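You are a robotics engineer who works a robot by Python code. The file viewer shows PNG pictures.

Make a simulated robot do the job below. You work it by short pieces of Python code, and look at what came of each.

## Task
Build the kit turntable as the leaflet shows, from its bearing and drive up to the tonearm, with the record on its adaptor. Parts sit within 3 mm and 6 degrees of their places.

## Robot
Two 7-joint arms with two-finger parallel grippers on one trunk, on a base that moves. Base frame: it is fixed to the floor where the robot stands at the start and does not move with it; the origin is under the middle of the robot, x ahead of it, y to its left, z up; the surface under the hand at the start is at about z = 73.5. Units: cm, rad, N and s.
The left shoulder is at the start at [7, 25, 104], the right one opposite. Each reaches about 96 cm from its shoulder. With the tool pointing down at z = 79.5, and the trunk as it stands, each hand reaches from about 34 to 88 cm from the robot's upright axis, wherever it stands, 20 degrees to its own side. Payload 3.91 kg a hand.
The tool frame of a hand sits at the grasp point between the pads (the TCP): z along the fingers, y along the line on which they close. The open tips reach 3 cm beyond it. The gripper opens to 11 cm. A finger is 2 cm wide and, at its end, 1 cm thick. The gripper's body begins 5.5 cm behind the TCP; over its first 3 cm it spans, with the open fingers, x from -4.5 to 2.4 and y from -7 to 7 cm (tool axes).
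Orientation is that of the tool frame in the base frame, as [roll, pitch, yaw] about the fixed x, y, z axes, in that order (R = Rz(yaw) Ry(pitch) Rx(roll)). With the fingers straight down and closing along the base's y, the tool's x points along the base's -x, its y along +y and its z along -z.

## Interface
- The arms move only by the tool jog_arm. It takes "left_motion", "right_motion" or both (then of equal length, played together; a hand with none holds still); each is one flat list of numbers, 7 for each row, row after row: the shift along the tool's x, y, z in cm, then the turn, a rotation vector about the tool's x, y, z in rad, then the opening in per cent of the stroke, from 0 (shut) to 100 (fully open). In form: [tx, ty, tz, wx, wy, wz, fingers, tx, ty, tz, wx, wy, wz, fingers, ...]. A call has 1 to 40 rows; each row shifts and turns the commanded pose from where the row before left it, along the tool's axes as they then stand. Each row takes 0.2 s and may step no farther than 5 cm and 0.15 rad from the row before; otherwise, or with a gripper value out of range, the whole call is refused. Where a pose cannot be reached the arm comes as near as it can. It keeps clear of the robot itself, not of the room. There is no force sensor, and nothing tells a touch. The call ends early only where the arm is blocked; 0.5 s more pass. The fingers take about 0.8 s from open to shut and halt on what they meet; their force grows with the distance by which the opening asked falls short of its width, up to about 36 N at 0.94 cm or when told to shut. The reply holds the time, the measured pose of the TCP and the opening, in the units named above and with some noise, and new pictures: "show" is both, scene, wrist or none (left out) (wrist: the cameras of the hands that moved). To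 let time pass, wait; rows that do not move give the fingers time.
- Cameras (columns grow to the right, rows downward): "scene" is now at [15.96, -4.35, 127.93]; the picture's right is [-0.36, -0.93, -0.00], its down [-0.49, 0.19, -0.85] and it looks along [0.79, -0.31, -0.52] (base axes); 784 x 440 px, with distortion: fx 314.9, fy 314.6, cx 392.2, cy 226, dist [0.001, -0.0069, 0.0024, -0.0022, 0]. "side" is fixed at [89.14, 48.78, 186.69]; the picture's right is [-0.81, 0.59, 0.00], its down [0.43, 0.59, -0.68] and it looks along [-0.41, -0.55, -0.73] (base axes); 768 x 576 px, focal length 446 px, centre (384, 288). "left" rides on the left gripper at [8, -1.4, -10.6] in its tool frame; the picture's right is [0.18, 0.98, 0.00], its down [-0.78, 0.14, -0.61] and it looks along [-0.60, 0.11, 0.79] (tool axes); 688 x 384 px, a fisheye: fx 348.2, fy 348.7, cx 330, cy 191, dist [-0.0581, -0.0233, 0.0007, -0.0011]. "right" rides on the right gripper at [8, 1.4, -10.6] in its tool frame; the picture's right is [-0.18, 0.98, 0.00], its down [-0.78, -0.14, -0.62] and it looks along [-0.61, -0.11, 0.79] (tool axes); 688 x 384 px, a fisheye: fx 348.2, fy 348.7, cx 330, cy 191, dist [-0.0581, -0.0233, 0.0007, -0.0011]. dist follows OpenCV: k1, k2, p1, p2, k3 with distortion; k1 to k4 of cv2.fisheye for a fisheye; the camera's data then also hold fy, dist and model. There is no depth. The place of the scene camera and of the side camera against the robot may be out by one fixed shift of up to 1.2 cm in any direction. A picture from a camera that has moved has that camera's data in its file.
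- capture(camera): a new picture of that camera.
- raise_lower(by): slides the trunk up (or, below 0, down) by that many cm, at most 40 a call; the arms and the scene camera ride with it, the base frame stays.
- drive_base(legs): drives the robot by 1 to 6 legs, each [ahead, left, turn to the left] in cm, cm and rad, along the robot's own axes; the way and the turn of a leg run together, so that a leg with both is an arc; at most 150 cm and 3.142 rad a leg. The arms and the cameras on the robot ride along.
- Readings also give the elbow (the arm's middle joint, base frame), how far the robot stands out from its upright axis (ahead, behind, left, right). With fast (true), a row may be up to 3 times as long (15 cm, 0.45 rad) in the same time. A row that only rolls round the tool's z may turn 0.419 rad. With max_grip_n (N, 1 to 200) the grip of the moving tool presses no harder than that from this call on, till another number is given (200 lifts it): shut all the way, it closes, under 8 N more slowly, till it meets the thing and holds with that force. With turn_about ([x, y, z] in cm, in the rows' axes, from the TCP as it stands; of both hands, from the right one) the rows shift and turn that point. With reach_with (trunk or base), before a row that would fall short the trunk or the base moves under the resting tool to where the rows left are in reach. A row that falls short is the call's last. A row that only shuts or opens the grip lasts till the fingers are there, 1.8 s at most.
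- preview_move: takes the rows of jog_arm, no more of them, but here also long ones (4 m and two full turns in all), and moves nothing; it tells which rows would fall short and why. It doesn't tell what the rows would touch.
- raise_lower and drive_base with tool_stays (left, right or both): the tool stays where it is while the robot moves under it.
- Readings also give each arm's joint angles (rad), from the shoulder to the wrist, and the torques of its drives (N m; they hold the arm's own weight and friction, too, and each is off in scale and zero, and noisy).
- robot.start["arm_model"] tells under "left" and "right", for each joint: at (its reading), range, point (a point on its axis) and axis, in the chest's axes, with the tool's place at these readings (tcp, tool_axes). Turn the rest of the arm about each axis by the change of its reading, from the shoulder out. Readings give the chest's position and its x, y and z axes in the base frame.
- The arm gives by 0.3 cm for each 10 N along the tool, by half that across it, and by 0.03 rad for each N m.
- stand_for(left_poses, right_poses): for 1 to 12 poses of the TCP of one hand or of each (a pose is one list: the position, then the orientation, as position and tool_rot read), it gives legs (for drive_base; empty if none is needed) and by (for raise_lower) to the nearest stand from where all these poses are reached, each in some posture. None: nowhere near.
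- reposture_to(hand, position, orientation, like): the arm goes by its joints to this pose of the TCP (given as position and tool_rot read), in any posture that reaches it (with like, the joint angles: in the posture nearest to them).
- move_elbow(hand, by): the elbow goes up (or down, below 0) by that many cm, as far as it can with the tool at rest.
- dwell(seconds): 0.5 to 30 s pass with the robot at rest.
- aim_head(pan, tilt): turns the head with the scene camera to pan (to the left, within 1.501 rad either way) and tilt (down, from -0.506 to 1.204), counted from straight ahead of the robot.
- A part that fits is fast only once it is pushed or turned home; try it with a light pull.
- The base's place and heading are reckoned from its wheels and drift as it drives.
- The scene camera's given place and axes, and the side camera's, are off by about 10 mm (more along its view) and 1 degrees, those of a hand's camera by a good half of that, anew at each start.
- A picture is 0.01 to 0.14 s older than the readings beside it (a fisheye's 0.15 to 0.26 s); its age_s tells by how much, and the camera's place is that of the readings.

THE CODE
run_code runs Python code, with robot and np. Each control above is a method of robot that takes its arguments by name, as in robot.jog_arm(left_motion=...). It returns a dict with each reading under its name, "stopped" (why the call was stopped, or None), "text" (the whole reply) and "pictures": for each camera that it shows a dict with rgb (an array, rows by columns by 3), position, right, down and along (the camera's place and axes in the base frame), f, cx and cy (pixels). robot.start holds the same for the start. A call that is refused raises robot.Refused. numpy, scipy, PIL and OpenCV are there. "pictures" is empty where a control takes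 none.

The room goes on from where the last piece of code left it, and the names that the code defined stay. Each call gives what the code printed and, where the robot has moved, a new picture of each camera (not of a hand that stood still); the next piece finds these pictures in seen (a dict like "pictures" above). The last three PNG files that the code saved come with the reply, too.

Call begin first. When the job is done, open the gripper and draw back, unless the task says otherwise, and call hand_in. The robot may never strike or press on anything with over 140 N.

Request:
begin()

```text
The code runs in /workdir/runs/start0.
t: 0.0
left_position: [63.1, -2.65, 111.21]
left_tool_rot: [3.139, -0.001, -3.141]
left_opening: 10.99
left_joint angles: [1.817, 0.084, -1.213, 1.124, 1.641, -2.012, 1.1]
left_joint torques: [28.79, 6.1, 9.47, -2.81, -0.02, -0.29, -0.35]
left_elbow: [45.67, 26.52, 114.72]
right_position: [38.83, -42.82, 107.28]
right_tool_rot: [3.14, -0.002, 3.141]
right_opening: 11.01
right_joint angles: [2.379, 1.405, -1.775, 2.082, -1.143, 2.014, -2.382]
right_joint torques: [9.27, -12.74, 8.4, -2.62, -0.09, -0.22, 0.19]
right_elbow: [13.1, -64.07, 109.89]
trunk travel left (down, up): [-47.5, 46.5]
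robot x, y, heading: [0.06, 0.23, 0.004]
stands out: [68.4, 29.0, 34.6, 71.8]
chest position: [0.39, -0.12, 103.93]
chest axes: [[1.0, 0.0, -0.0035], [0.0, 1.0, 0.0018], [0.0035, -0.0018, 1.0]]
head pan, tilt: [-0.374, 0.548]
at 0 s; pictures: scene, right, left, side
```

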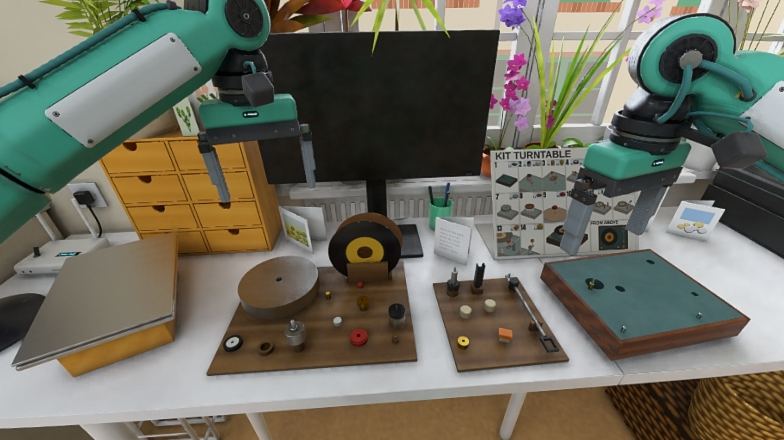

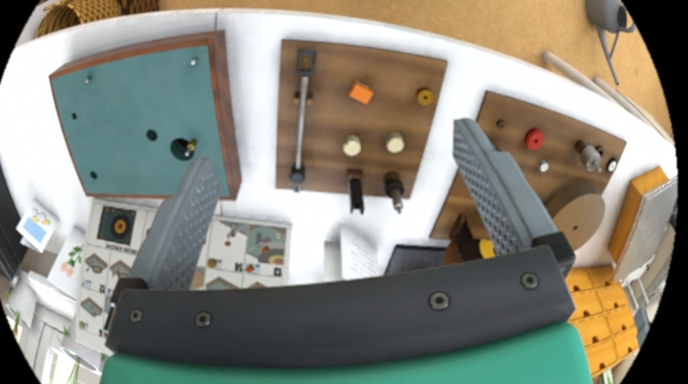

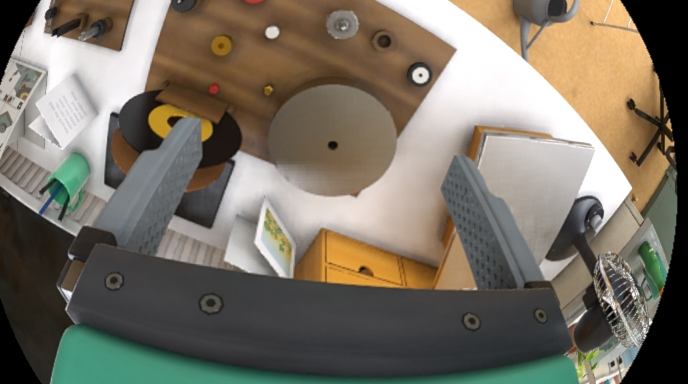

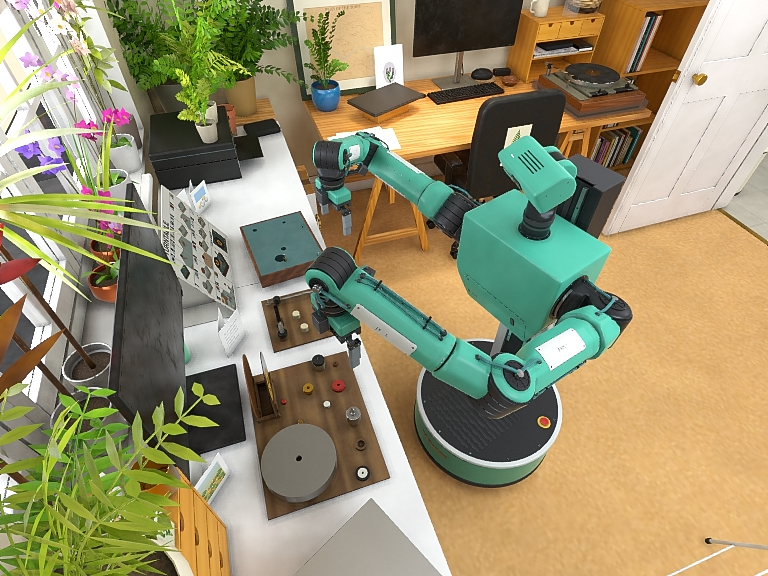

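```python
import time, os
print(robot.start.keys())
for k,v in robot.start.items():
    if k not in ('pictures','text'): print(k, v)
for k,v in robot.start['pictures'].items():
    print(k, {a:(b if a!='rgb' else b.shape) for a,b in v.items()})
print(os.listdir('.'))
print([m for m in dir(robot) if not m.startswith('_')])
from PIL import Image
im=Image.fromarray(robot.start['pictures']['scene']['rgb'])
im.crop((460,130,680,280)).resize((1320,900),Image.LANCZOS).save('a.png')
im.crop((190,200,590,390)).resize((1600,760),Image.LANCZOS).save('b.png')
```

```text
dict_keys(['stopped', 'text', 't', 'left_position', 'left_tool_rot', 'left_opening', 'left_joint angles', 'left_joint torques', 'left_elbow', 'right_position', 'right_tool_rot', 'right_opening', 'right_joint angles', 'right_joint torques', 'right_elbow', 'trunk travel left (down, up)', 'robot x, y, heading', 'stands out', 'chest position', 'chest axes', 'head pan, tilt', 'pictures', 'arm_model'])
stopped None
t 0.0
left_position [63.1, -2.65, 111.21]
left_tool_rot [3.139, -0.001, -3.141]
left_opening 10.99
left_joint angles [1.817, 0.084, -1.213, 1.124, 1.641, -2.012, 1.1]
left_joint torques [28.79, 6.1, 9.47, -2.81, -0.02, -0.29, -0.35]
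left_elbow [45.67, 26.52, 114.72]
right_position [38.83, -42.82, 107.28]
right_tool_rot [3.14, -0.002, 3.141]
right_opening 11.01
right_joint angles [2.379, 1.405, -1.775, 2.082, -1.143, 2.014, -2.382]
right_joint torques [9.27, -12.74, 8.4, -2.62, -0.09, -0.22, 0.19]
right_elbow [13.1, -64.07, 109.89]
trunk travel left (down, up) [-47.5, 46.5]
robot x, y, heading [0.06, 0.23, 0.004]
stands out [68.4, 29.0, 34.6, 71.8]
chest position [0.39, -0.12, 103.93]
chest axes [[1.0, 0.0, -0.0035], [0.0, 1.0, 0.0018], [0.0035, -0.0018, 1.0]]
head pan, tilt [-0.374, 0.548]
arm_model {'left': {'at': [1.81759, 0.0836, -1.21353, 1.12329, 1.63991, -2.01167, 1.09938], 'range': [[-1.15192, 2.96706], [-0.40143, 2.56563], [-2.56563, 2.56563], [0.03491, 2.51327], [-2.86234, 2.86234], [-2.00713, 2.00713], [-3.00197, 3.00197]], 'point': [[6.64, 17.63, 0.02], [6.64, 25.19, 0.01], [18.22, 26.2, 2.97], [45.23, 26.68, 10.6], [51.81, 18.11, 15.83], [62.08, -2.14, 26.68], [62.11, -2.15, 21.18]], 'axis': [[0.0, -1.0, 0.0018], [-0.2477, 0.0018, 0.9688], [-0.9655, -0.0839, -0.2467], [0.2603, -0.3501, -0.8998], [-0.408, 0.8048, -0.4311], [-0.891, -0.4541, -0.0044], [-0.0061, 0.0024, 1.0]], 'slides': [False, False, False, False, False, False, False], 'tcp': [62.2, -2.18, 7.68], 'tool_axes': [[-1.0, 0.0, -0.0061], [0.0, 1.0, -0.0024], [0.0061, -0.0024, -1.0]]}, 'right': {'at': [2.37906, 1.40586, -1.77448, 2.082, -1.14302, 2.01341, -2.38185], 'range': [[-1.15192, 2.96706], [-0.40143, 2.56563], [-2.56563, 2.56563], [0.03491, 2.51327], [-2.86234, 2.86234], [-2.00713, 2.00713], [-3.00197, 3.00197]], 'point': [[6.64, -17.25, 0.09], [6.64, -24.81, 0.1], [7.99, -36.64, 1.55], [12.78, -63.93, 6.06], [21.5, -58.11, 11.92], [37.91, -42.42, 22.75], [37.95, -42.44, 17.25]], 'axis': [[0.0, -1.0, 0.0018], [0.7255, -0.0013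, -0.6882], [0.113, -0.9862, 0.121], [-0.5732, 0.0347, 0.8187], [0.6525, 0.6237, 0.4304], [-0.6888, 0.7249, -0.0063], [0.006, -0.003, -1.0]], 'slides': [False, False, False, False, False, False, False], 'tcp': [38.03, -42.48, 3.75], 'tool_axes': [[-1.0, -0.0002, -0.006], [-0.0001, 1.0, -0.003], [0.006, -0.003, -1.0]]}}
scene {'position': array([ 15.96,  -4.35, 127.93]), 'right': array([-3.644e-01, -9.313e-01, -4.000e-04]), 'down': array([-0.4886,  0.1916, -0.8512]), 'along': array([ 0.7928, -0.3099, -0.5249]), 'f': 314.9, 'cx': 392.2, 'cy': 226.0, 'fy': 314.6, 'dist': array([ 0.001 , -0.0069,  0.0024, -0.0022,  0.    ]), 'model': 'radial', 'age_s': 0.048, 'rgb': (440, 784, 3)}
right {'position': array([ 30.77, -41.49, 117.87]), 'right': array([0.1782, 0.984 , 0.0011]), 'down': array([ 0.7758, -0.1413,  0.6149]), 'along': array([ 0.6052, -0.1088, -0.7886]), 'f': 348.2, 'cx': 330.0, 'cy': 191.0, 'fy': 348.7, 'dist': array([-0.0581, -0.0233,  0.0007, -0.0011]), 'model': 'fisheye', 'age_s': 0.242, 'rgb': (384, 688, 3)}
left {'position': array([ 54.96,  -4.08, 121.72]), 'right': array([-0.1777,  0.9841,  0.002 ]), 'down': array([0.7761, 0.1389, 0.6151]), 'along': array([ 0.6051,  0.1109, -0.7884]), 'f': 348.2, 'cx': 330.0, 'cy': 191.0, 'fy': 348.7, 'dist': array([-0.0581, -0.0233,  0.0007, -0.0011]), 'model': 'fisheye', 'age_s': 0.176, 'rgb': (384, 688, 3)}
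side {'position': array([ 89.14,  48.78, 186.69]), 'right': array([-0.8053,  0.5928,  0.    ]), 'down': array([ 0.4321,  0.5869, -0.6847]), 'along': array([-0.4059, -0.5514, -0.7288]), 'f': 445.5, 'cx': 384.0, 'cy': 288.0, 'age_s': 0.018, 'rgb': (576, 768, 3)}
['now.json', '.link', '.new', '.mark', '.shown', 'printed.txt', 'pics']
['Refused', 'start']
at 0 s; pictures: a.png, b.png
```

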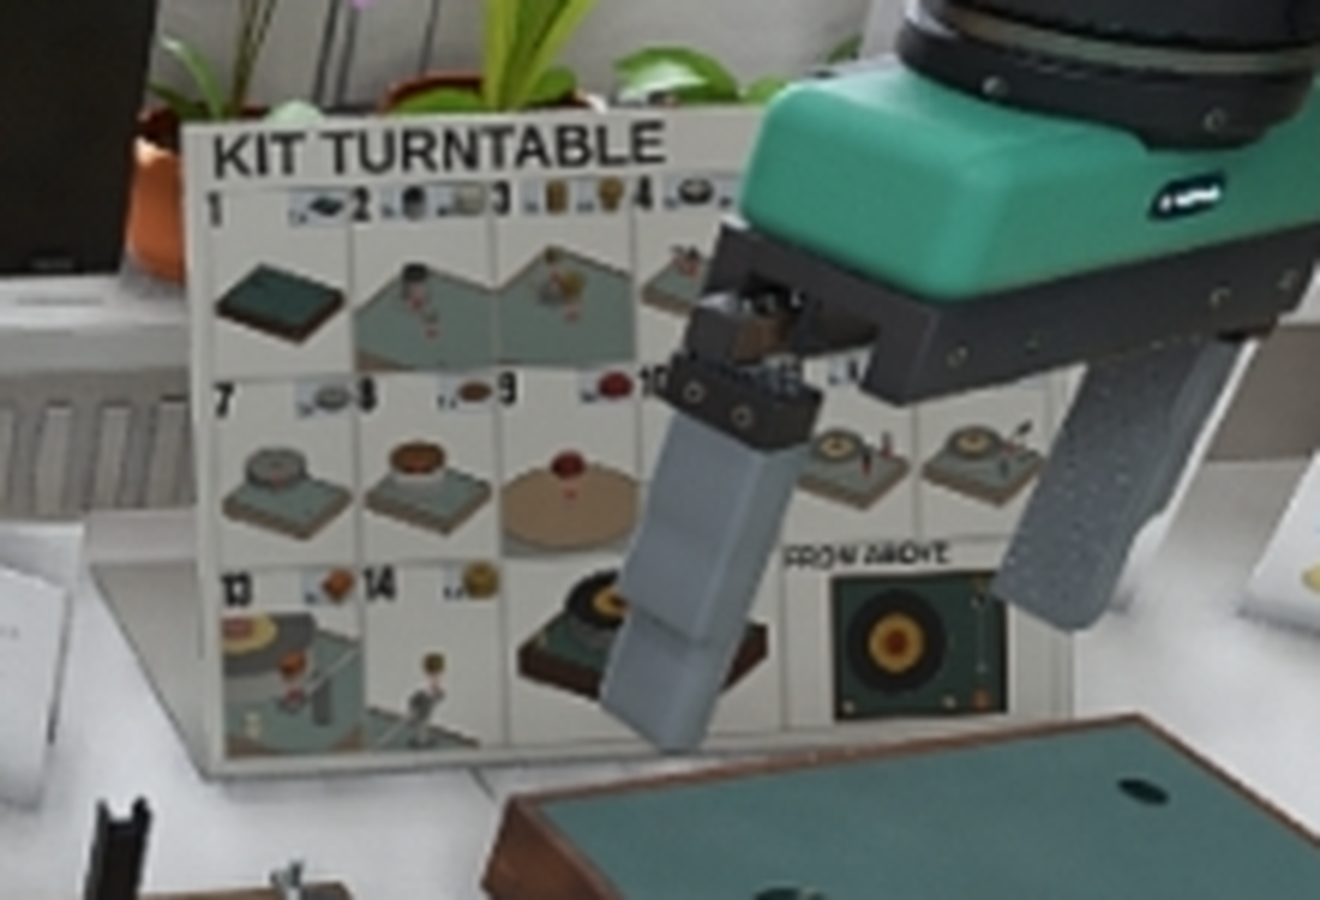

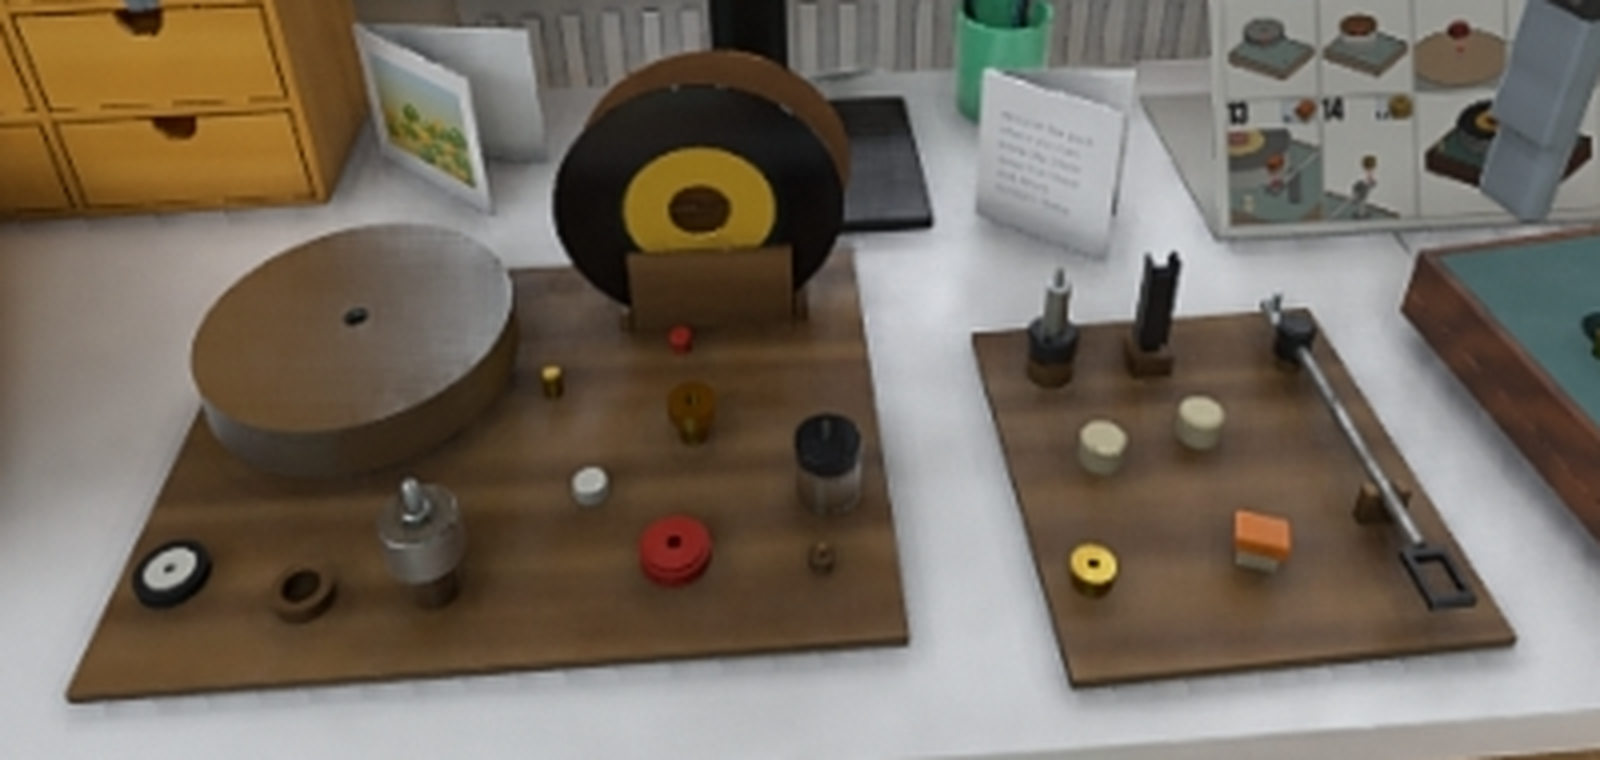

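```python
lib = r'''
import numpy as np, cv2, time, pickle
from PIL import Image, ImageDraw
from scipy.spatial.transform import Rotation as Rot
from scipy.optimize import least_squares
np.set_printoptions(precision=3, suppress=True, linewidth=160)
def camR(c):
    M=np.array([c['right'],c['down'],c['along']],float).T
    u,s,vt=np.linalg.svd(M); return u@vt
def Kof(c): return np.array([[c['f'],0,c['cx']],[0,c.get('fy',c['f']),c['cy']],[0,0,1.]])
def proj_cam(c,Pc):
    Pc=np.atleast_2d(Pc).astype(float)
    m=c.get('model')
    if m=='fisheye':
        r=np.hypot(Pc[:,0],Pc[:,1]); th=np.arctan2(r,Pc[:,2]); k=c['dist']
        td=th*(1+k[0]*th**2+k[1]*th**4+k[2]*th**6+k[3]*th**8)
        s=td/np.maximum(r,1e-9)
        return np.c_[c['f']*s*Pc[:,0]+c['cx'],c['fy']*s*Pc[:,1]+c['cy']]
    d=np.array(c.get('dist',np.zeros(5)),float)
    return cv2.projectPoints(Pc.reshape(-1,1,3),np.zeros(3),np.zeros(3),Kof(c),d)[0].reshape(-1,2)
def proj(c,P):
    P=np.atleast_2d(np.array(P,float))
    return proj_cam(c,(P-c['position'])@camR(c))
def ray_cam(c,uv):
    uv=np.atleast_2d(np.array(uv,float))
    if c.get('model')=='fisheye':
        x=(uv[:,0]-c['cx'])/c['f']; y=(uv[:,1]-c['cy'])/c['fy']; td=np.hypot(x,y); th=td.copy(); k=c['dist']
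        for i in range(30):
            f=th*(1+k[0]*th**2+k[1]*th**4+k[2]*th**6+k[3]*th**8)-td
            df=1+3*k[0]*th**2+5*k[1]*th**4+7*k[2]*th**6+9*k[3]*th**8
            th=th-f/np.maximum(df,0.2)
        s=np.sin(th)/np.maximum(td,1e-9)
        return np.c_[x*s,y*s,np.cos(th)]
    d=np.array(c.get('dist',np.zeros(5)),float)
    p=cv2.undistortPoints(uv.reshape(-1,1,2),Kof(c),d).reshape(-1,2)
    v=np.c_[p,np.ones(len(p))]; return v/np.linalg.norm(v,axis=1)[:,None]
def ray(c,uv): return ray_cam(c,uv)@camR(c).T
def onz(c,uv,z):
    d=ray(c,uv); t=(z-c['position'][2])/d[:,2]; P=c['position']+d*t[:,None]
    return P[0] if np.ndim(uv)==1 else P
def tri(obs):
    A=np.zeros((3,3)); b=np.zeros(3)
    for c,uv in obs:
        d=ray(c,uv)[0]; M=np.eye(3)-np.outer(d,d); A+=M; b+=M@c['position']
    P=np.linalg.solve(A,b)
    return P,[float(np.round(np.linalg.norm(proj(c,P)[0]-uv),1)) for c,uv in obs]
def rpy2R(r): return Rot.from_euler('xyz',r).as_matrix()
def R2rpy(R): return Rot.from_matrix(R).as_euler('xyz')
def Rz(a): return Rot.from_euler('z',a).as_matrix()
def Ry(a): return Rot.from_euler('y',a).as_matrix()
def Rx(a): return Rot.from_euler('x',a).as_matrix()
DOWN=np.diag([-1.,1,-1])
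def RD(yaw_deg=0,pitch_deg=0):
    # fingers down, turned by yaw about z; pitch>0 swings the fingers to point ahead (away from the camera side)
    return Rz(np.radians(yaw_deg))@Ry(-np.radians(pitch_deg))@DOWN
def crop(c,box,s=4,name='a.png',grid=0,marks=None,gamma=1.0):
    rgb=c['rgb'] if isinstance(c,dict) else c
    if gamma!=1.0: rgb=(255*(rgb/255.)**gamma).astype(np.uint8)
    x0,y0,x1,y1=[int(v) for v in box]
    im=Image.fromarray(rgb).crop((x0,y0,x1,y1)).resize(((x1-x0)*s,(y1-y0)*s),Image.BICUBIC)
    d=ImageDraw.Draw(im)
    if grid:
        for x in range(-(-x0//grid)*grid,x1,grid):
            X=(x-x0+.5)*s; d.line([(X,0),(X,8)],fill=(255,255,0)); d.text((X+2,8),str(x),fill=(255,255,0))
            for y in range(-(-y0//grid)*grid,y1,grid):
                Y=(y-y0+.5)*s; d.line([(X-2,Y),(X+2,Y)],fill=(0,255,255)); d.line([(X,Y-2),(X,Y+2)],fill=(0,255,255))
        for y in range(-(-y0//grid)*grid,y1,grid):
            Y=(y-y0+.5)*s; d.line([(0,Y),(8,Y)],fill=(255,255,0)); d.text((10,Y-5),str(y),fill=(255,255,0))
    if marks is not None:
        for m in np.atleast_2d(marks):
            X=(m[0]-x0+.5)*s; Y=(m[1]-y0+.5)*s; d.ellipse([X-1.2,Y-1.2,X+1.2,Y+1.2],fill=(255,0,255))
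    if name: im.save(name)
    return im
def view(c,look,up,fov=40,W=1000,H=800):
    # virtual pinhole picture from the camera's place
    z=np.array(look,float)-c['position']; z/=np.linalg.norm(z)
    x=np.cross(z,up); x/=np.linalg.norm(x); y=np.cross(z,x)
    f=W/2/np.tan(np.radians(fov/2))
    u,v=np.meshgrid(np.arange(W),np.arange(H))
    d=((u-W/2)/f)[...,None]*x+((v-H/2)/f)[...,None]*y+z
    uv=proj(c,c['position']+d.reshape(-1,3)).reshape(H,W,2).astype(np.float32)
    rgb=cv2.remap(c['rgb'],uv[...,0],uv[...,1],cv2.INTER_CUBIC)
    return dict(rgb=rgb,position=c['position'],right=x,down=y,along=z,f=f,cx=W/2,cy=H/2)
def save(c,name): Image.fromarray(c['rgb'] if isinstance(c,dict) else c).save(name)
'''
open('/workdir/lib.py','w').write(lib)
exec(lib)
S0=robot.start['pictures']
sc=S0['scene']
for n,uv,z in [('leaf bl',(495,258),73.5),('leaf br',(638,250),73.5),('tray1 fl',(207,374),74),('tray1 fr',(416,360),74),('tray1 br',(403,263),74),('tray2 fl',(458,371),74),('tray2 fr',(568,360),74),('tray2 bl',(433,283),74),('tray2 br',(517,277),74),
  ('pl fl',(612,360),73.5),('pl fr',(740,336),73.5),('pl bl',(541,277),73.5),('edge',(0,421),73.5),('edge',(620,383),73.5),('edge',(780,368),73.5)]:
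    print(n,onz(sc,uv,z))
print(tri([(sc,(490,151)),(S0['side'],(160,225))]))
```

```text
leaf bl [ 71.51  -57.319  73.5  ]
leaf br [ 59.346 -99.27   73.5  ]
tray1 fl [61.404 14.616 74.   ]
tray1 fr [ 49.88  -22.552  74.   ]
tray1 br [ 78.342 -31.912  74.   ]
tray2 fl [ 44.907 -28.877  74.   ]
tray2 fr [ 39.103 -49.949  74.   ]
tray2 bl [ 68.151 -35.801  74.   ]
tray2 br [ 62.258 -57.138  74.   ]
pl fl [ 36.131 -58.438  73.5  ]
pl fr [ 29.898 -89.482  73.5  ]
pl bl [ 60.399 -63.495  73.5  ]
edge [64.74  46.399 73.5  ]
edge [ 32.199 -55.472  73.5  ]
edge [ 22.356 -87.675  73.5  ]
(array([ 82.211, -61.595, 105.407]), [21.9, 20.3])
at 0 s; pictures: none, as the robot has not moved
```

```python
lib2 = r'''
ST={'last':robot.start}
GR={'left':100.,'right':100.}
LOG=[]
def upd(r):
    if 'left_position' in r or 'right_position' in r:
        d=dict(ST['last']); d.update({k:v for k,v in r.items()}); ST['last']=d
    return r
def pose(h,r=None):
    r=r or ST['last']; return np.array(r[h+'_position'],float), rpy2R(r[h+'_tool_rot'])
def rows_between(p0,R0,p1,R1,g,step=4.0,astep=0.13,n=None):
    rv=Rot.from_matrix(R0.T@R1).as_rotvec()
    if n is None: n=max(1,int(np.ceil(np.linalg.norm(p1-p0)/step)),int(np.ceil(np.linalg.norm(rv)/astep)))
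    rows=[]; R=R0.copy(); dR=Rot.from_rotvec(rv/n).as_matrix()
    for i in range(n):
        rows.append(list(R.T@((p1-p0)/n))+list(rv/n)+[g]); R=R@dR
    return rows
def flat(rows): return [float(x) for r in rows for x in r]
def jog(h,rows,**kw):
    r=None
    for i in range(0,len(rows),40):
        r=upd(robot.jog_arm(**{h+'_motion':flat(rows[i:i+40])},**kw))
        if r['stopped']: print('STOPPED',r['stopped']); break
    return r
def path_rows(h,wps,step=4.0,astep=0.13):
    p,R=pose(h); rows=[]
    for w in wps:
        p1=p if w[0] is None else np.array(w[0],float); R1=R if (len(w)<2 or w[1] is None) else w[1]
        rows+=rows_between(p,R,p1,R1,GR[h],step,astep); p,R=p1,R1
    return rows,p,R
def err(h,p1,R1):
    p,R=pose(h); return p-p1, np.degrees(Rot.from_matrix(R@R1.T).as_rotvec())
def path(h,wps,g=None,step=4.0,astep=0.13,quiet=False,**kw):
    if g is not None: GR[h]=float(g)
    rows,p1,R1=path_rows(h,wps,step,astep)
    r=jog(h,rows,**kw)
    e,a=err(h,p1,R1)
    if not quiet or r['stopped']: print(h,'at',pose(h)[0],'err',e,'deg',a.round(2),'open',r[h+'_opening'])
    return r
def goto(h,p=None,R=None,**kw): return path(h,[(p,R)],**kw)
def prev(h,wps):
    rows,_,_=path_rows(h,wps,8,0.3)
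    r=robot.preview_move(**{h+'_motion':flat(rows)}); print(r['text']); return r
def grip(h,g,n=1,**kw):
    GR[h]=float(g); r=jog(h,[[0,0,0,0,0,0,g]]*n,**kw); print(h,'opening',r[h+'_opening'],'at',pose(h)[0]); return r
def status():
    r=ST['last']
    for k,v in r.items():
        if k not in('pictures','text','arm_model'): print(' ',k,v)
PICS={}
def cap(cam,name=None):
    r=upd(robot.capture(camera=cam)); c=r['pictures'][cam]
    c['read']={k:v for k,v in r.items() if k not in('pictures','text')}
    if name: PICS[name]=c
    return c
'''
open('/workdir/lib2.py','w').write(lib2)
exec(lib2)
r=upd(robot.raise_lower(by=10)); print(r['text'])
r=robot.capture(camera='right'); print(r.keys()); print(r['text'])
prev('right',[((50,-74,100),RD(-10,45))])
```

```text
t: 1.8
left_position: [63.06, -2.67, 121.03]
left_tool_rot: [3.137, -0.002, -3.141]
left_opening: 10.99
left_joint angles: [1.819, 0.084, -1.215, 1.122, 1.641, -2.014, 1.1]
left_joint torques: [29.31, 5.86, 9.9, -2.76, 0.1, -0.36, -0.35]
left_elbow: [45.67, 26.35, 124.1]
right_position: [38.97, -43.08, 117.27]
right_tool_rot: [3.138, -0.003, 3.141]
right_opening: 11.01
right_joint angles: [2.388, 1.405, -1.782, 2.079, -1.14, 2.014, -2.382]
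right_joint torques: [9.49, -12.76, 8.58, -2.48, -0.02, -0.14, 0.15]
right_elbow: [13.0, -64.18, 119.69]
trunk travel left (down, up): [-57.5, 36.5]
robot x, y, heading: [0.06, 0.23, 0.004]
stands out: [68.5, 29.0, 34.6, 71.8]
chest position: [0.25, -0.16, 113.74]
chest axes: [[1.0, 0.0, -0.0038], [0.0, 1.0, 0.002], [0.0038, -0.002, 1.0]]
head pan, tilt: [-0.374, 0.548]
dict_keys(['stopped', 'text', 'taken', 'pictures'])
taken
right hand would fall short: row 5 (row 5: joint 7 at its end (1 is at the shoulder); short by 4.4 cm and 0.105 rad; another posture of the arm reaches the last pose; with reach_with the robot looks for a place from which the rows are in reach)
at 2 s; pictures: scene, right, left, side
```

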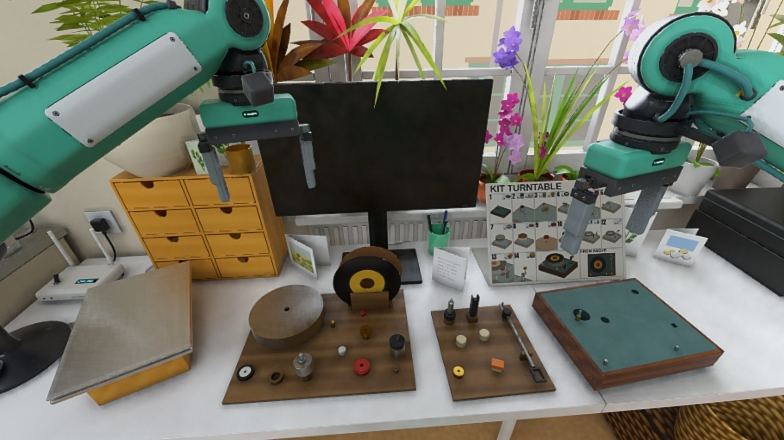

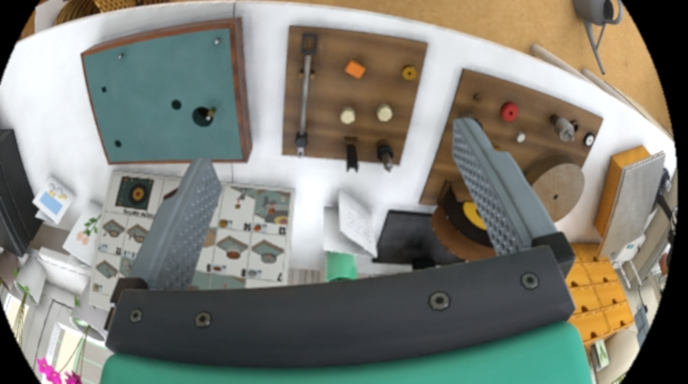

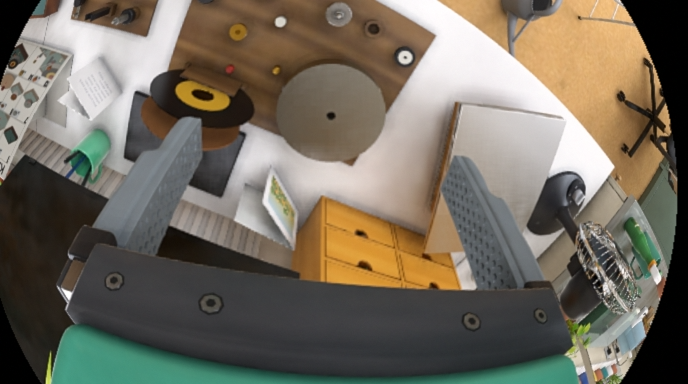

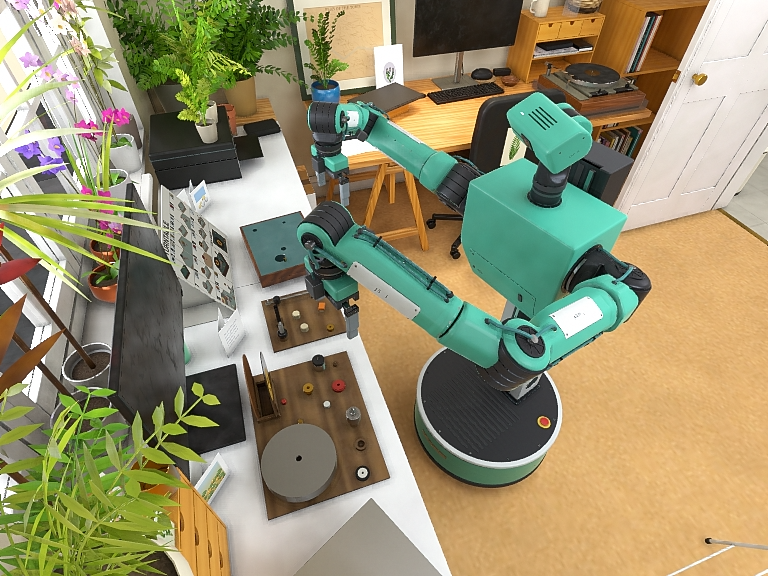

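```python
lib3=r'''
AM=robot.start['arm_model']
def fk_chest(h,q,pts=False):
    m=AM[h]; T=np.eye(4); P=[]
    for i in range(7):
        a=np.array(m['axis'][i],float); a/=np.linalg.norm(a); p=np.array(m['point'][i],float)
        P.append(T[:3,:3]@p+T[:3,3])
        R=Rot.from_rotvec(a*(q[i]-m['at'][i])).as_matrix(); Ti=np.eye(4); Ti[:3,:3]=R; Ti[:3,3]=p-R@p; T=T@Ti
    p=T[:3,:3]@np.array(m['tcp'])+T[:3,3]; R=T[:3,:3]@np.array(m['tool_axes']).T
    return (p,R,np.array(P)) if pts else (p,R)
def fk(h,q,r=None,dz=0):
    r=r or ST['last']; C=np.array(r['chest axes']).T; c=np.array(r['chest position'])+[0,0,dz]
    p,R,P=fk_chest(h,q,True); return c+C@p,C@R,c+P@C.T
def ik(h,p,R,q0,dz=0,w=0.02):
    rg=np.array(AM[h]['range']); q0=np.clip(q0,rg[:,0]+1e-3,rg[:,1]-1e-3)
    def f(q):
        pp,RR,_=fk(h,q,dz=dz)
        return np.r_[pp-p,30*Rot.from_matrix(RR@R.T).as_rotvec(),w*(q-q0)]
    s=least_squares(f,q0,bounds=(rg[:,0],rg[:,1]))
    return s.x,np.linalg.norm(s.fun[:6])
def qnow(h): return np.array(ST['last'][h+'_joint angles'])
'''
open('/workdir/lib3.py','w').write(lib3)
exec(lib3)
print(fk('right',qnow('right')), pose('right'))
q=qnow('right').copy(); q[4]+=np.pi; q[5]*=-1; q[6]+=np.pi
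print(q, fk('right',q)[:2])
for name,p in [('plinth',(45,-75,82)),('tray2',(53,-42,78)),('tray1',(60,-10,78)),('platter',(72,2,80)),('idler',(64,11,77))]:
    for yaw in (-107,-60,-17,30,73):
        qq,e=ik('right',np.array(p),RD(yaw),np.array([1.8,0.9,-1.2,1.5,2.0,-1.6,0.5]))
        print(name,yaw,qq.round(2),round(e,2),fk('right',qq)[2][3].round(0))
```

```text
(array([ 38.293, -42.68 , 117.374]), array([[-1.   ,  0.001,  0.002],
       [ 0.001,  1.   ,  0.001],
       [-0.002,  0.001, -1.   ]]), array([[  6.89 , -17.41 , 113.77 ],
       [  6.89 , -24.97 , 113.765],
       [  8.24 , -36.801, 115.206],
       [ 13.032, -64.095, 119.691],
       [ 21.781, -58.313, 125.545],
       [ 38.258, -42.692, 136.374],
       [ 38.273, -42.692, 130.874]])) (array([ 38.97, -43.08, 117.27]), array([[-1.   ,  0.001, -0.003],
       [ 0.001,  1.   ,  0.004],
       [ 0.003,  0.004, -1.   ]]))
[ 2.388  1.405 -1.782  2.079  2.002 -2.014  0.76 ] (array([ 38.286, -42.674, 117.367]), array([[-1.   ,  0.001,  0.002],
       [ 0.001,  1.   ,  0.001],
       [-0.002,  0.001, -1.   ]]))
plinth -107 [ 1.32  1.51 -1.65  1.28  1.65 -1.25  1.63] 0.0 [ 11. -65. 112.]
plinth -60 [ 1.32  1.51 -1.65  1.28  1.65 -1.25  0.81] 0.0 [ 11. -65. 112.]
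plinth -17 [ 1.32  1.51 -1.65  1.28  1.65 -1.25  0.06] 0.0 [ 11. -65. 112.]
plinth 30 [ 1.32  1.51 -1.65  1.28  1.65 -1.25 -0.76] 0.0 [ 11. -65. 112.]
plinth 73 [ 1.31  1.51 -1.64  1.28  1.65 -1.25 -1.51] 0.0 [ 11. -65. 112.]
tray2 -107 [ 1.22  1.17 -1.56  1.77  1.37 -1.29  2.49] 0.0 [ 23. -61. 108.]
tray2 -60 [ 1.24  1.17 -1.6   1.77  1.38 -1.28  1.67] 0.0 [ 23. -61. 108.]
tray2 -17 [ 1.27  1.17 -1.63  1.77  1.38 -1.27  0.92] 0.0 [ 23. -61. 108.]
tray2 30 [ 1.29  1.17 -1.66  1.77  1.39 -1.26  0.11] 0.0 [ 24. -61. 109.]
tray2 73 [ 1.31  1.17 -1.69  1.77  1.4  -1.25 -0.64] 0.0 [ 24. -61. 109.]
tray1 -107 [ 1.21  0.48 -1.49  1.56  1.25 -1.48  2.95] 0.0 [ 41. -42. 101.]
tray1 -60 [ 1.27  0.48 -1.58  1.56  1.31 -1.42  2.15] 0.0 [ 42. -42. 103.]
tray1 -17 [ 1.31  0.48 -1.64  1.56  1.34 -1.38  1.41] 0.0 [ 42. -42. 104.]
tray1 30 [ 1.35  0.47 -1.69  1.56  1.37 -1.35  0.59] 0.0 [ 42. -41. 105.]
tray1 73 [ 1.37  0.47 -1.72  1.56  1.39 -1.33 -0.15] 0.0 [ 43. -41. 106.]
platter -107 [ 1.38  0.02 -1.66  0.84  1.49 -1.38  2.7 ] 0.0 [ 46. -24. 106.]
platter -60 [ 1.39  0.01 -1.67  0.83  1.5  -1.37  1.88] 0.0 [ 46. -24. 106.]
platter -17 [ 1.39  0.01 -1.68  0.83  1.51 -1.37  1.13] 0.0 [ 46. -24. 107.]
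platter 30 [ 1.4   0.01 -1.69  0.83  1.52 -1.37  0.31] 0.0 [ 46. -24. 107.]
platter 73 [ 1.4   0.01 -1.69  0.83  1.53 -1.36 -0.44] 0.0 [ 46. -24. 107.]
idler -107 [ 1.31 -0.07 -1.65  0.98  1.38 -1.38  2.95] 0.0 [ 45. -20. 103.]
idler -60 [ 1.33 -0.07 -1.69  0.98  1.42 -1.36  2.13] 0.0 [ 45. -20. 104.]
idler -17 [ 1.34 -0.08 -1.71  0.98  1.45 -1.34  1.38] 0.0 [ 46. -20. 105.]
idler 30 [ 1.35 -0.08 -1.73  0.98  1.47 -1.33  0.57] 0.0 [ 46. -20. 105.]
idler 73 [ 1.36 -0.08 -1.74  0.98  1.48 -1.33 -0.18] 0.0 [ 46. -20. 105.]
at 2 s; pictures: none, as the robot has not moved
```

```python
prev('left',[((45,30,115),RD(0))])
r=goto('left',(45,30,115),RD(0))
qq,e=ik('right',np.array([42,-55,110.]),RD(-17,10),np.array([1.5,1.3,-1.6,1.7,1.6,-1.6,0.5])); print(qq,e)
try:
    r=upd(robot.reposture_to(hand='right',position=[42,-55,110],orientation=list(R2rpy(RD(-17,10))),like=list(qq)))
    print(r['text'])
except robot.Refused as ex: print('refused',ex)
```

```text
every row is in reach
left at [ 44.6   30.14 115.02] err [-0.4   0.14  0.02] deg [ 0.03 -0.06  0.03] open 10.99
[ 1.748  1.628 -1.331  1.978  1.624 -1.818  0.643] 8.553100089215493e-06
t: 11.0
left_position: [44.64, 30.09, 115.05]
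left_tool_rot: [3.141, 0.001, -3.141]
left_opening: 10.99
left_joint angles: [1.965, 1.094, -1.45, 2.073, 1.969, -1.883, 1.052]
left_joint torques: [17.45, -0.13, 9.78, -5.58, 0.0, -0.25, -0.42]
left_elbow: [25.41, 59.54, 121.84]
right_position: [42.05, -55.02, 109.88]
right_tool_rot: [-3.139, 0.174, 2.846]
right_opening: 11.01
right_joint angles: [1.766, 1.632, -1.335, 1.99, 1.627, -1.829, 0.649]
right_joint torques: [7.29, -4.77, 9.88, -0.47, -0.14, -0.17, 0.23]
right_elbow: [6.55, -64.83, 114.19]
trunk travel left (down, up): [-57.5, 36.5]
robot x, y, heading: [0.06, 0.23, 0.004]
stands out: [50.0, 29.0, 67.0, 71.9]
chest position: [0.18, -0.1, 113.97]
chest axes: [[1.0, 0.0, -0.0025], [0.0, 1.0, 0.0006], [0.0025, -0.0006, 1.0]]
head pan, tilt: [-0.374, 0.548]
at 11 s; pictures: scene, right, left, side
```

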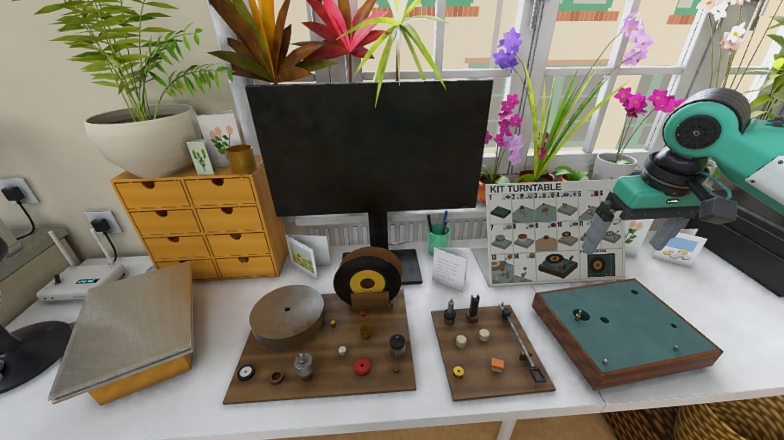

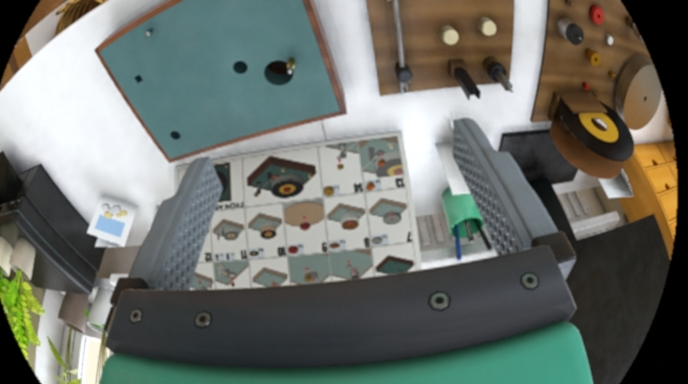

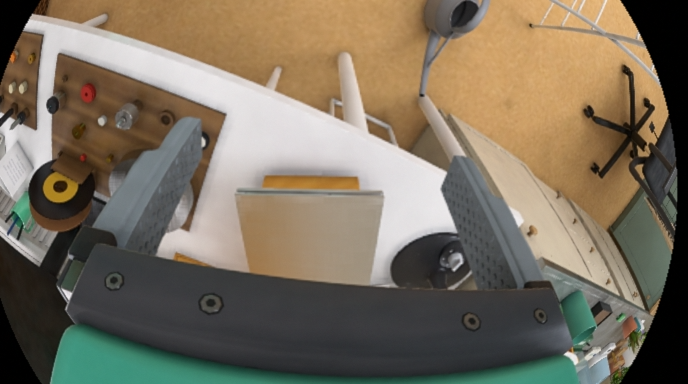

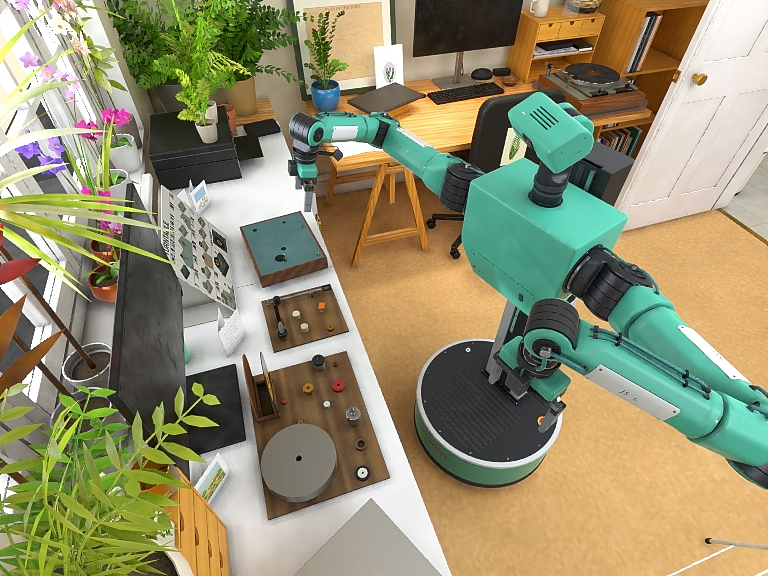

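```python
s1=seen['scene']; sd=seen['side']
print(tri([(S0['scene'],(490.5,150.5)),(s1,(486,183.5)),(sd,(160,226))]))
print(tri([(s1,(492,287)),(sd,(236,311)),(seen['right'],(402,131))]))
print(tri([(s1,(626,282)),(sd,(226,233)),(seen['right'],(176,165))]))
print(tri([(s1,(616,181)),(sd,(160,185))]))
prev('right',[((52,-74,100),RD(-10,45))])
r=goto('right',(52,-74,100),RD(-10,45))
c=cap('right','leaf0')
v=view(c,(68,-79,87),(0,0,1),fov=85,W=1400,H=1000); save(v,'a.png')
```

```text
(array([ 82.198, -60.452, 104.259]), [14.8, 11.5, 25.4])
(array([ 71.003, -56.366,  73.889]), [4.3, 3.9, 8.1])
(array([ 58.222, -97.302,  72.814]), [3.0, 2.5, 6.4])
(array([  73.846, -101.006,   99.657]), [1.0, 0.8])
every row is in reach
right at [ 51.94 -73.93 100.05] err [-0.06  0.07  0.05] deg [0.33 0.08 0.02] open 11.01
at 13 s; pictures: scene, right, side, a.png
```

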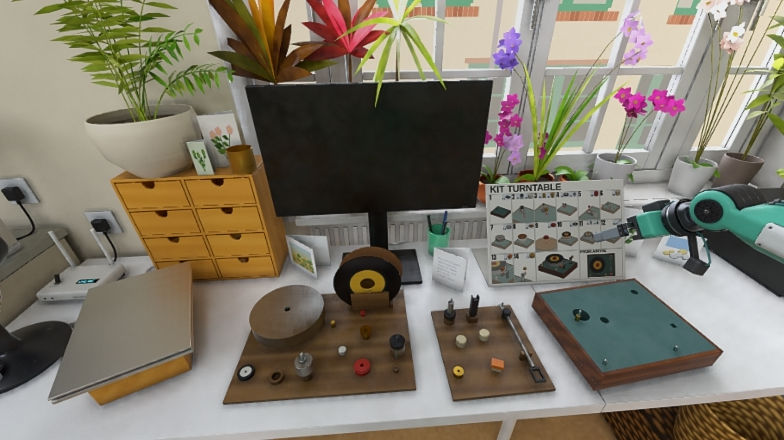

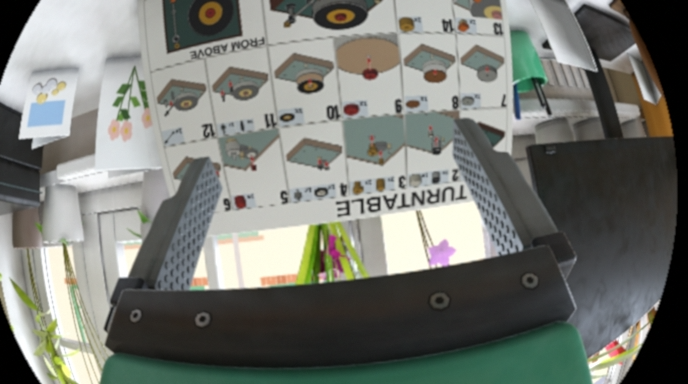

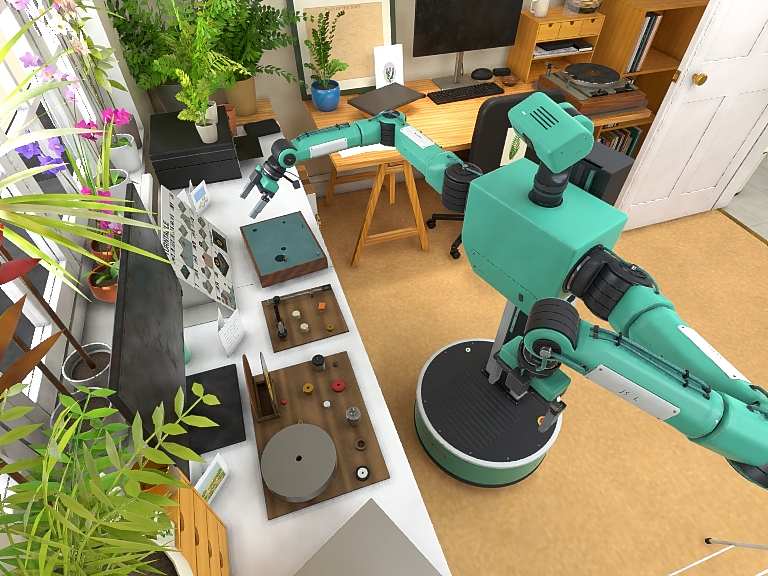

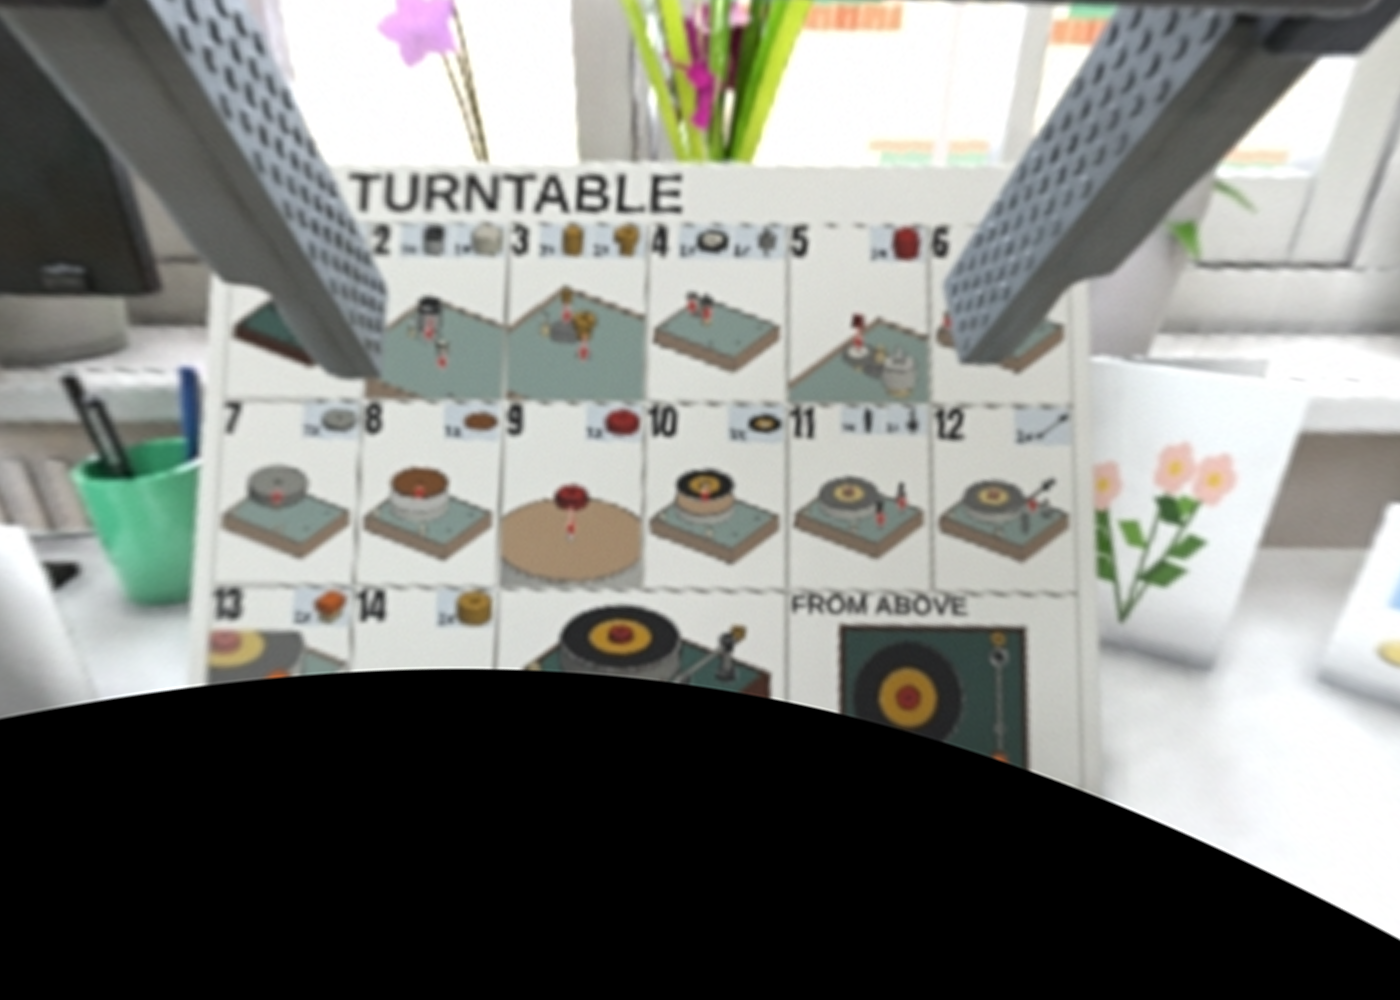

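```python
BL=np.array([71,-56.4,73.7]); BR=np.array([58.6,-97.3,73.7]); TR=np.array([73.8,-101.3,99.7])
eu=(BR-BL)/np.linalg.norm(BR-BL); ev=TR-BR; ev-=eu*(ev@eu); ev/=np.linalg.norm(ev); en=np.cross(eu,ev); print(eu,ev,en)
CAMT={'right':np.array([8,1.4,-10.6]),'left':np.array([8,-1.4,-10.6])}
AL={'right':np.array([-.605,-.109,.789]),'left':np.array([-.605,.109,.789])}
def leafpose(u,v,d,pitch=21.6,yaw=-9.6):
    R=RD(yaw,pitch); T=BL+eu*u+ev*v; cam=T-R@AL['right']*d; p=cam-R@CAMT['right']
    tips=[p+R@np.array([x,y,3]) for x in(-1,1) for y in(-6.5,6.5)]+[p+R@np.array([-4.5,y,z]) for z in(-5.5,-8.5) for y in(-7,7)]
    return p,R,min((t-BL)@en for t in tips),min(t[2] for t in tips)
def leafrect(c,u0,u1,v0,v1,s=80):
    U,V=np.meshgrid(np.arange(u0,u1,1/s),np.arange(v1,v0,-1/s))
    P=BL+U[...,None]*eu+V[...,None]*ev
    uv=proj(c,P.reshape(-1,3)).reshape(U.shape+(2,)).astype(np.float32)
    return cv2.remap(c['rgb'],uv[...,0],uv[...,1],cv2.INTER_CUBIC)
def capavg(cam,n=4,name=None):
    cs=[cap(cam) for i in range(n)]
    c=dict(cs[-1]); c['rgb']=np.mean([x['rgb'].astype(float) for x in cs],0).round().astype(np.uint8)
    for k in('position','right','down','along'): c[k]=np.mean([x[k] for x in cs],0)
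    if name: PICS[name]=c
    return c
def sharp(a,sig,k=1.2):
    a=a.astype(np.float32); return np.clip(a+k*(a-cv2.GaussianBlur(a,(0,0),sig)),0,255).astype(np.uint8)
for i,u in enumerate((34.9,21.3,7.8)):
    p,R,cl,zm=leafpose(u,23.5,21); print(p,cl,zm)
    goto('right',p,R); robot.dwell(seconds=0.5)
    c=capavg('right',3,'leafT%d'%i)
    save(sharp(leafrect(c,u-9,u+9,15.5,29),6),'abc'[i]+'.png')
```

```text
[-0.29  -0.957  0.   ] [ 0.495 -0.15   0.856] [-0.819  0.248  0.517]
[ 66.171 -91.352  97.632] 3.967588846843273 94.47492289075797
right at [ 63.22 -87.44  98.1 ] err [-2.951  3.912  0.468] deg [-0.89 -5.43 -0.1 ] open 11.01
[ 70.117 -78.337  97.632] 3.9675888468432756 94.47492289075797
right at [ 69.98 -78.35  97.73] err [-0.137 -0.013  0.098] deg [-0.2  -0.02 -0.31] open 11.01
[ 74.034 -65.417  97.632] 3.967588846843274 94.47492289075797
right at [ 73.8  -65.36  97.57] err [-0.234  0.057 -0.062] deg [-0.2  -0.03  0.15] open 11.01
at 19 s; pictures: scene, right, side, a.png, b.png, c.png
```

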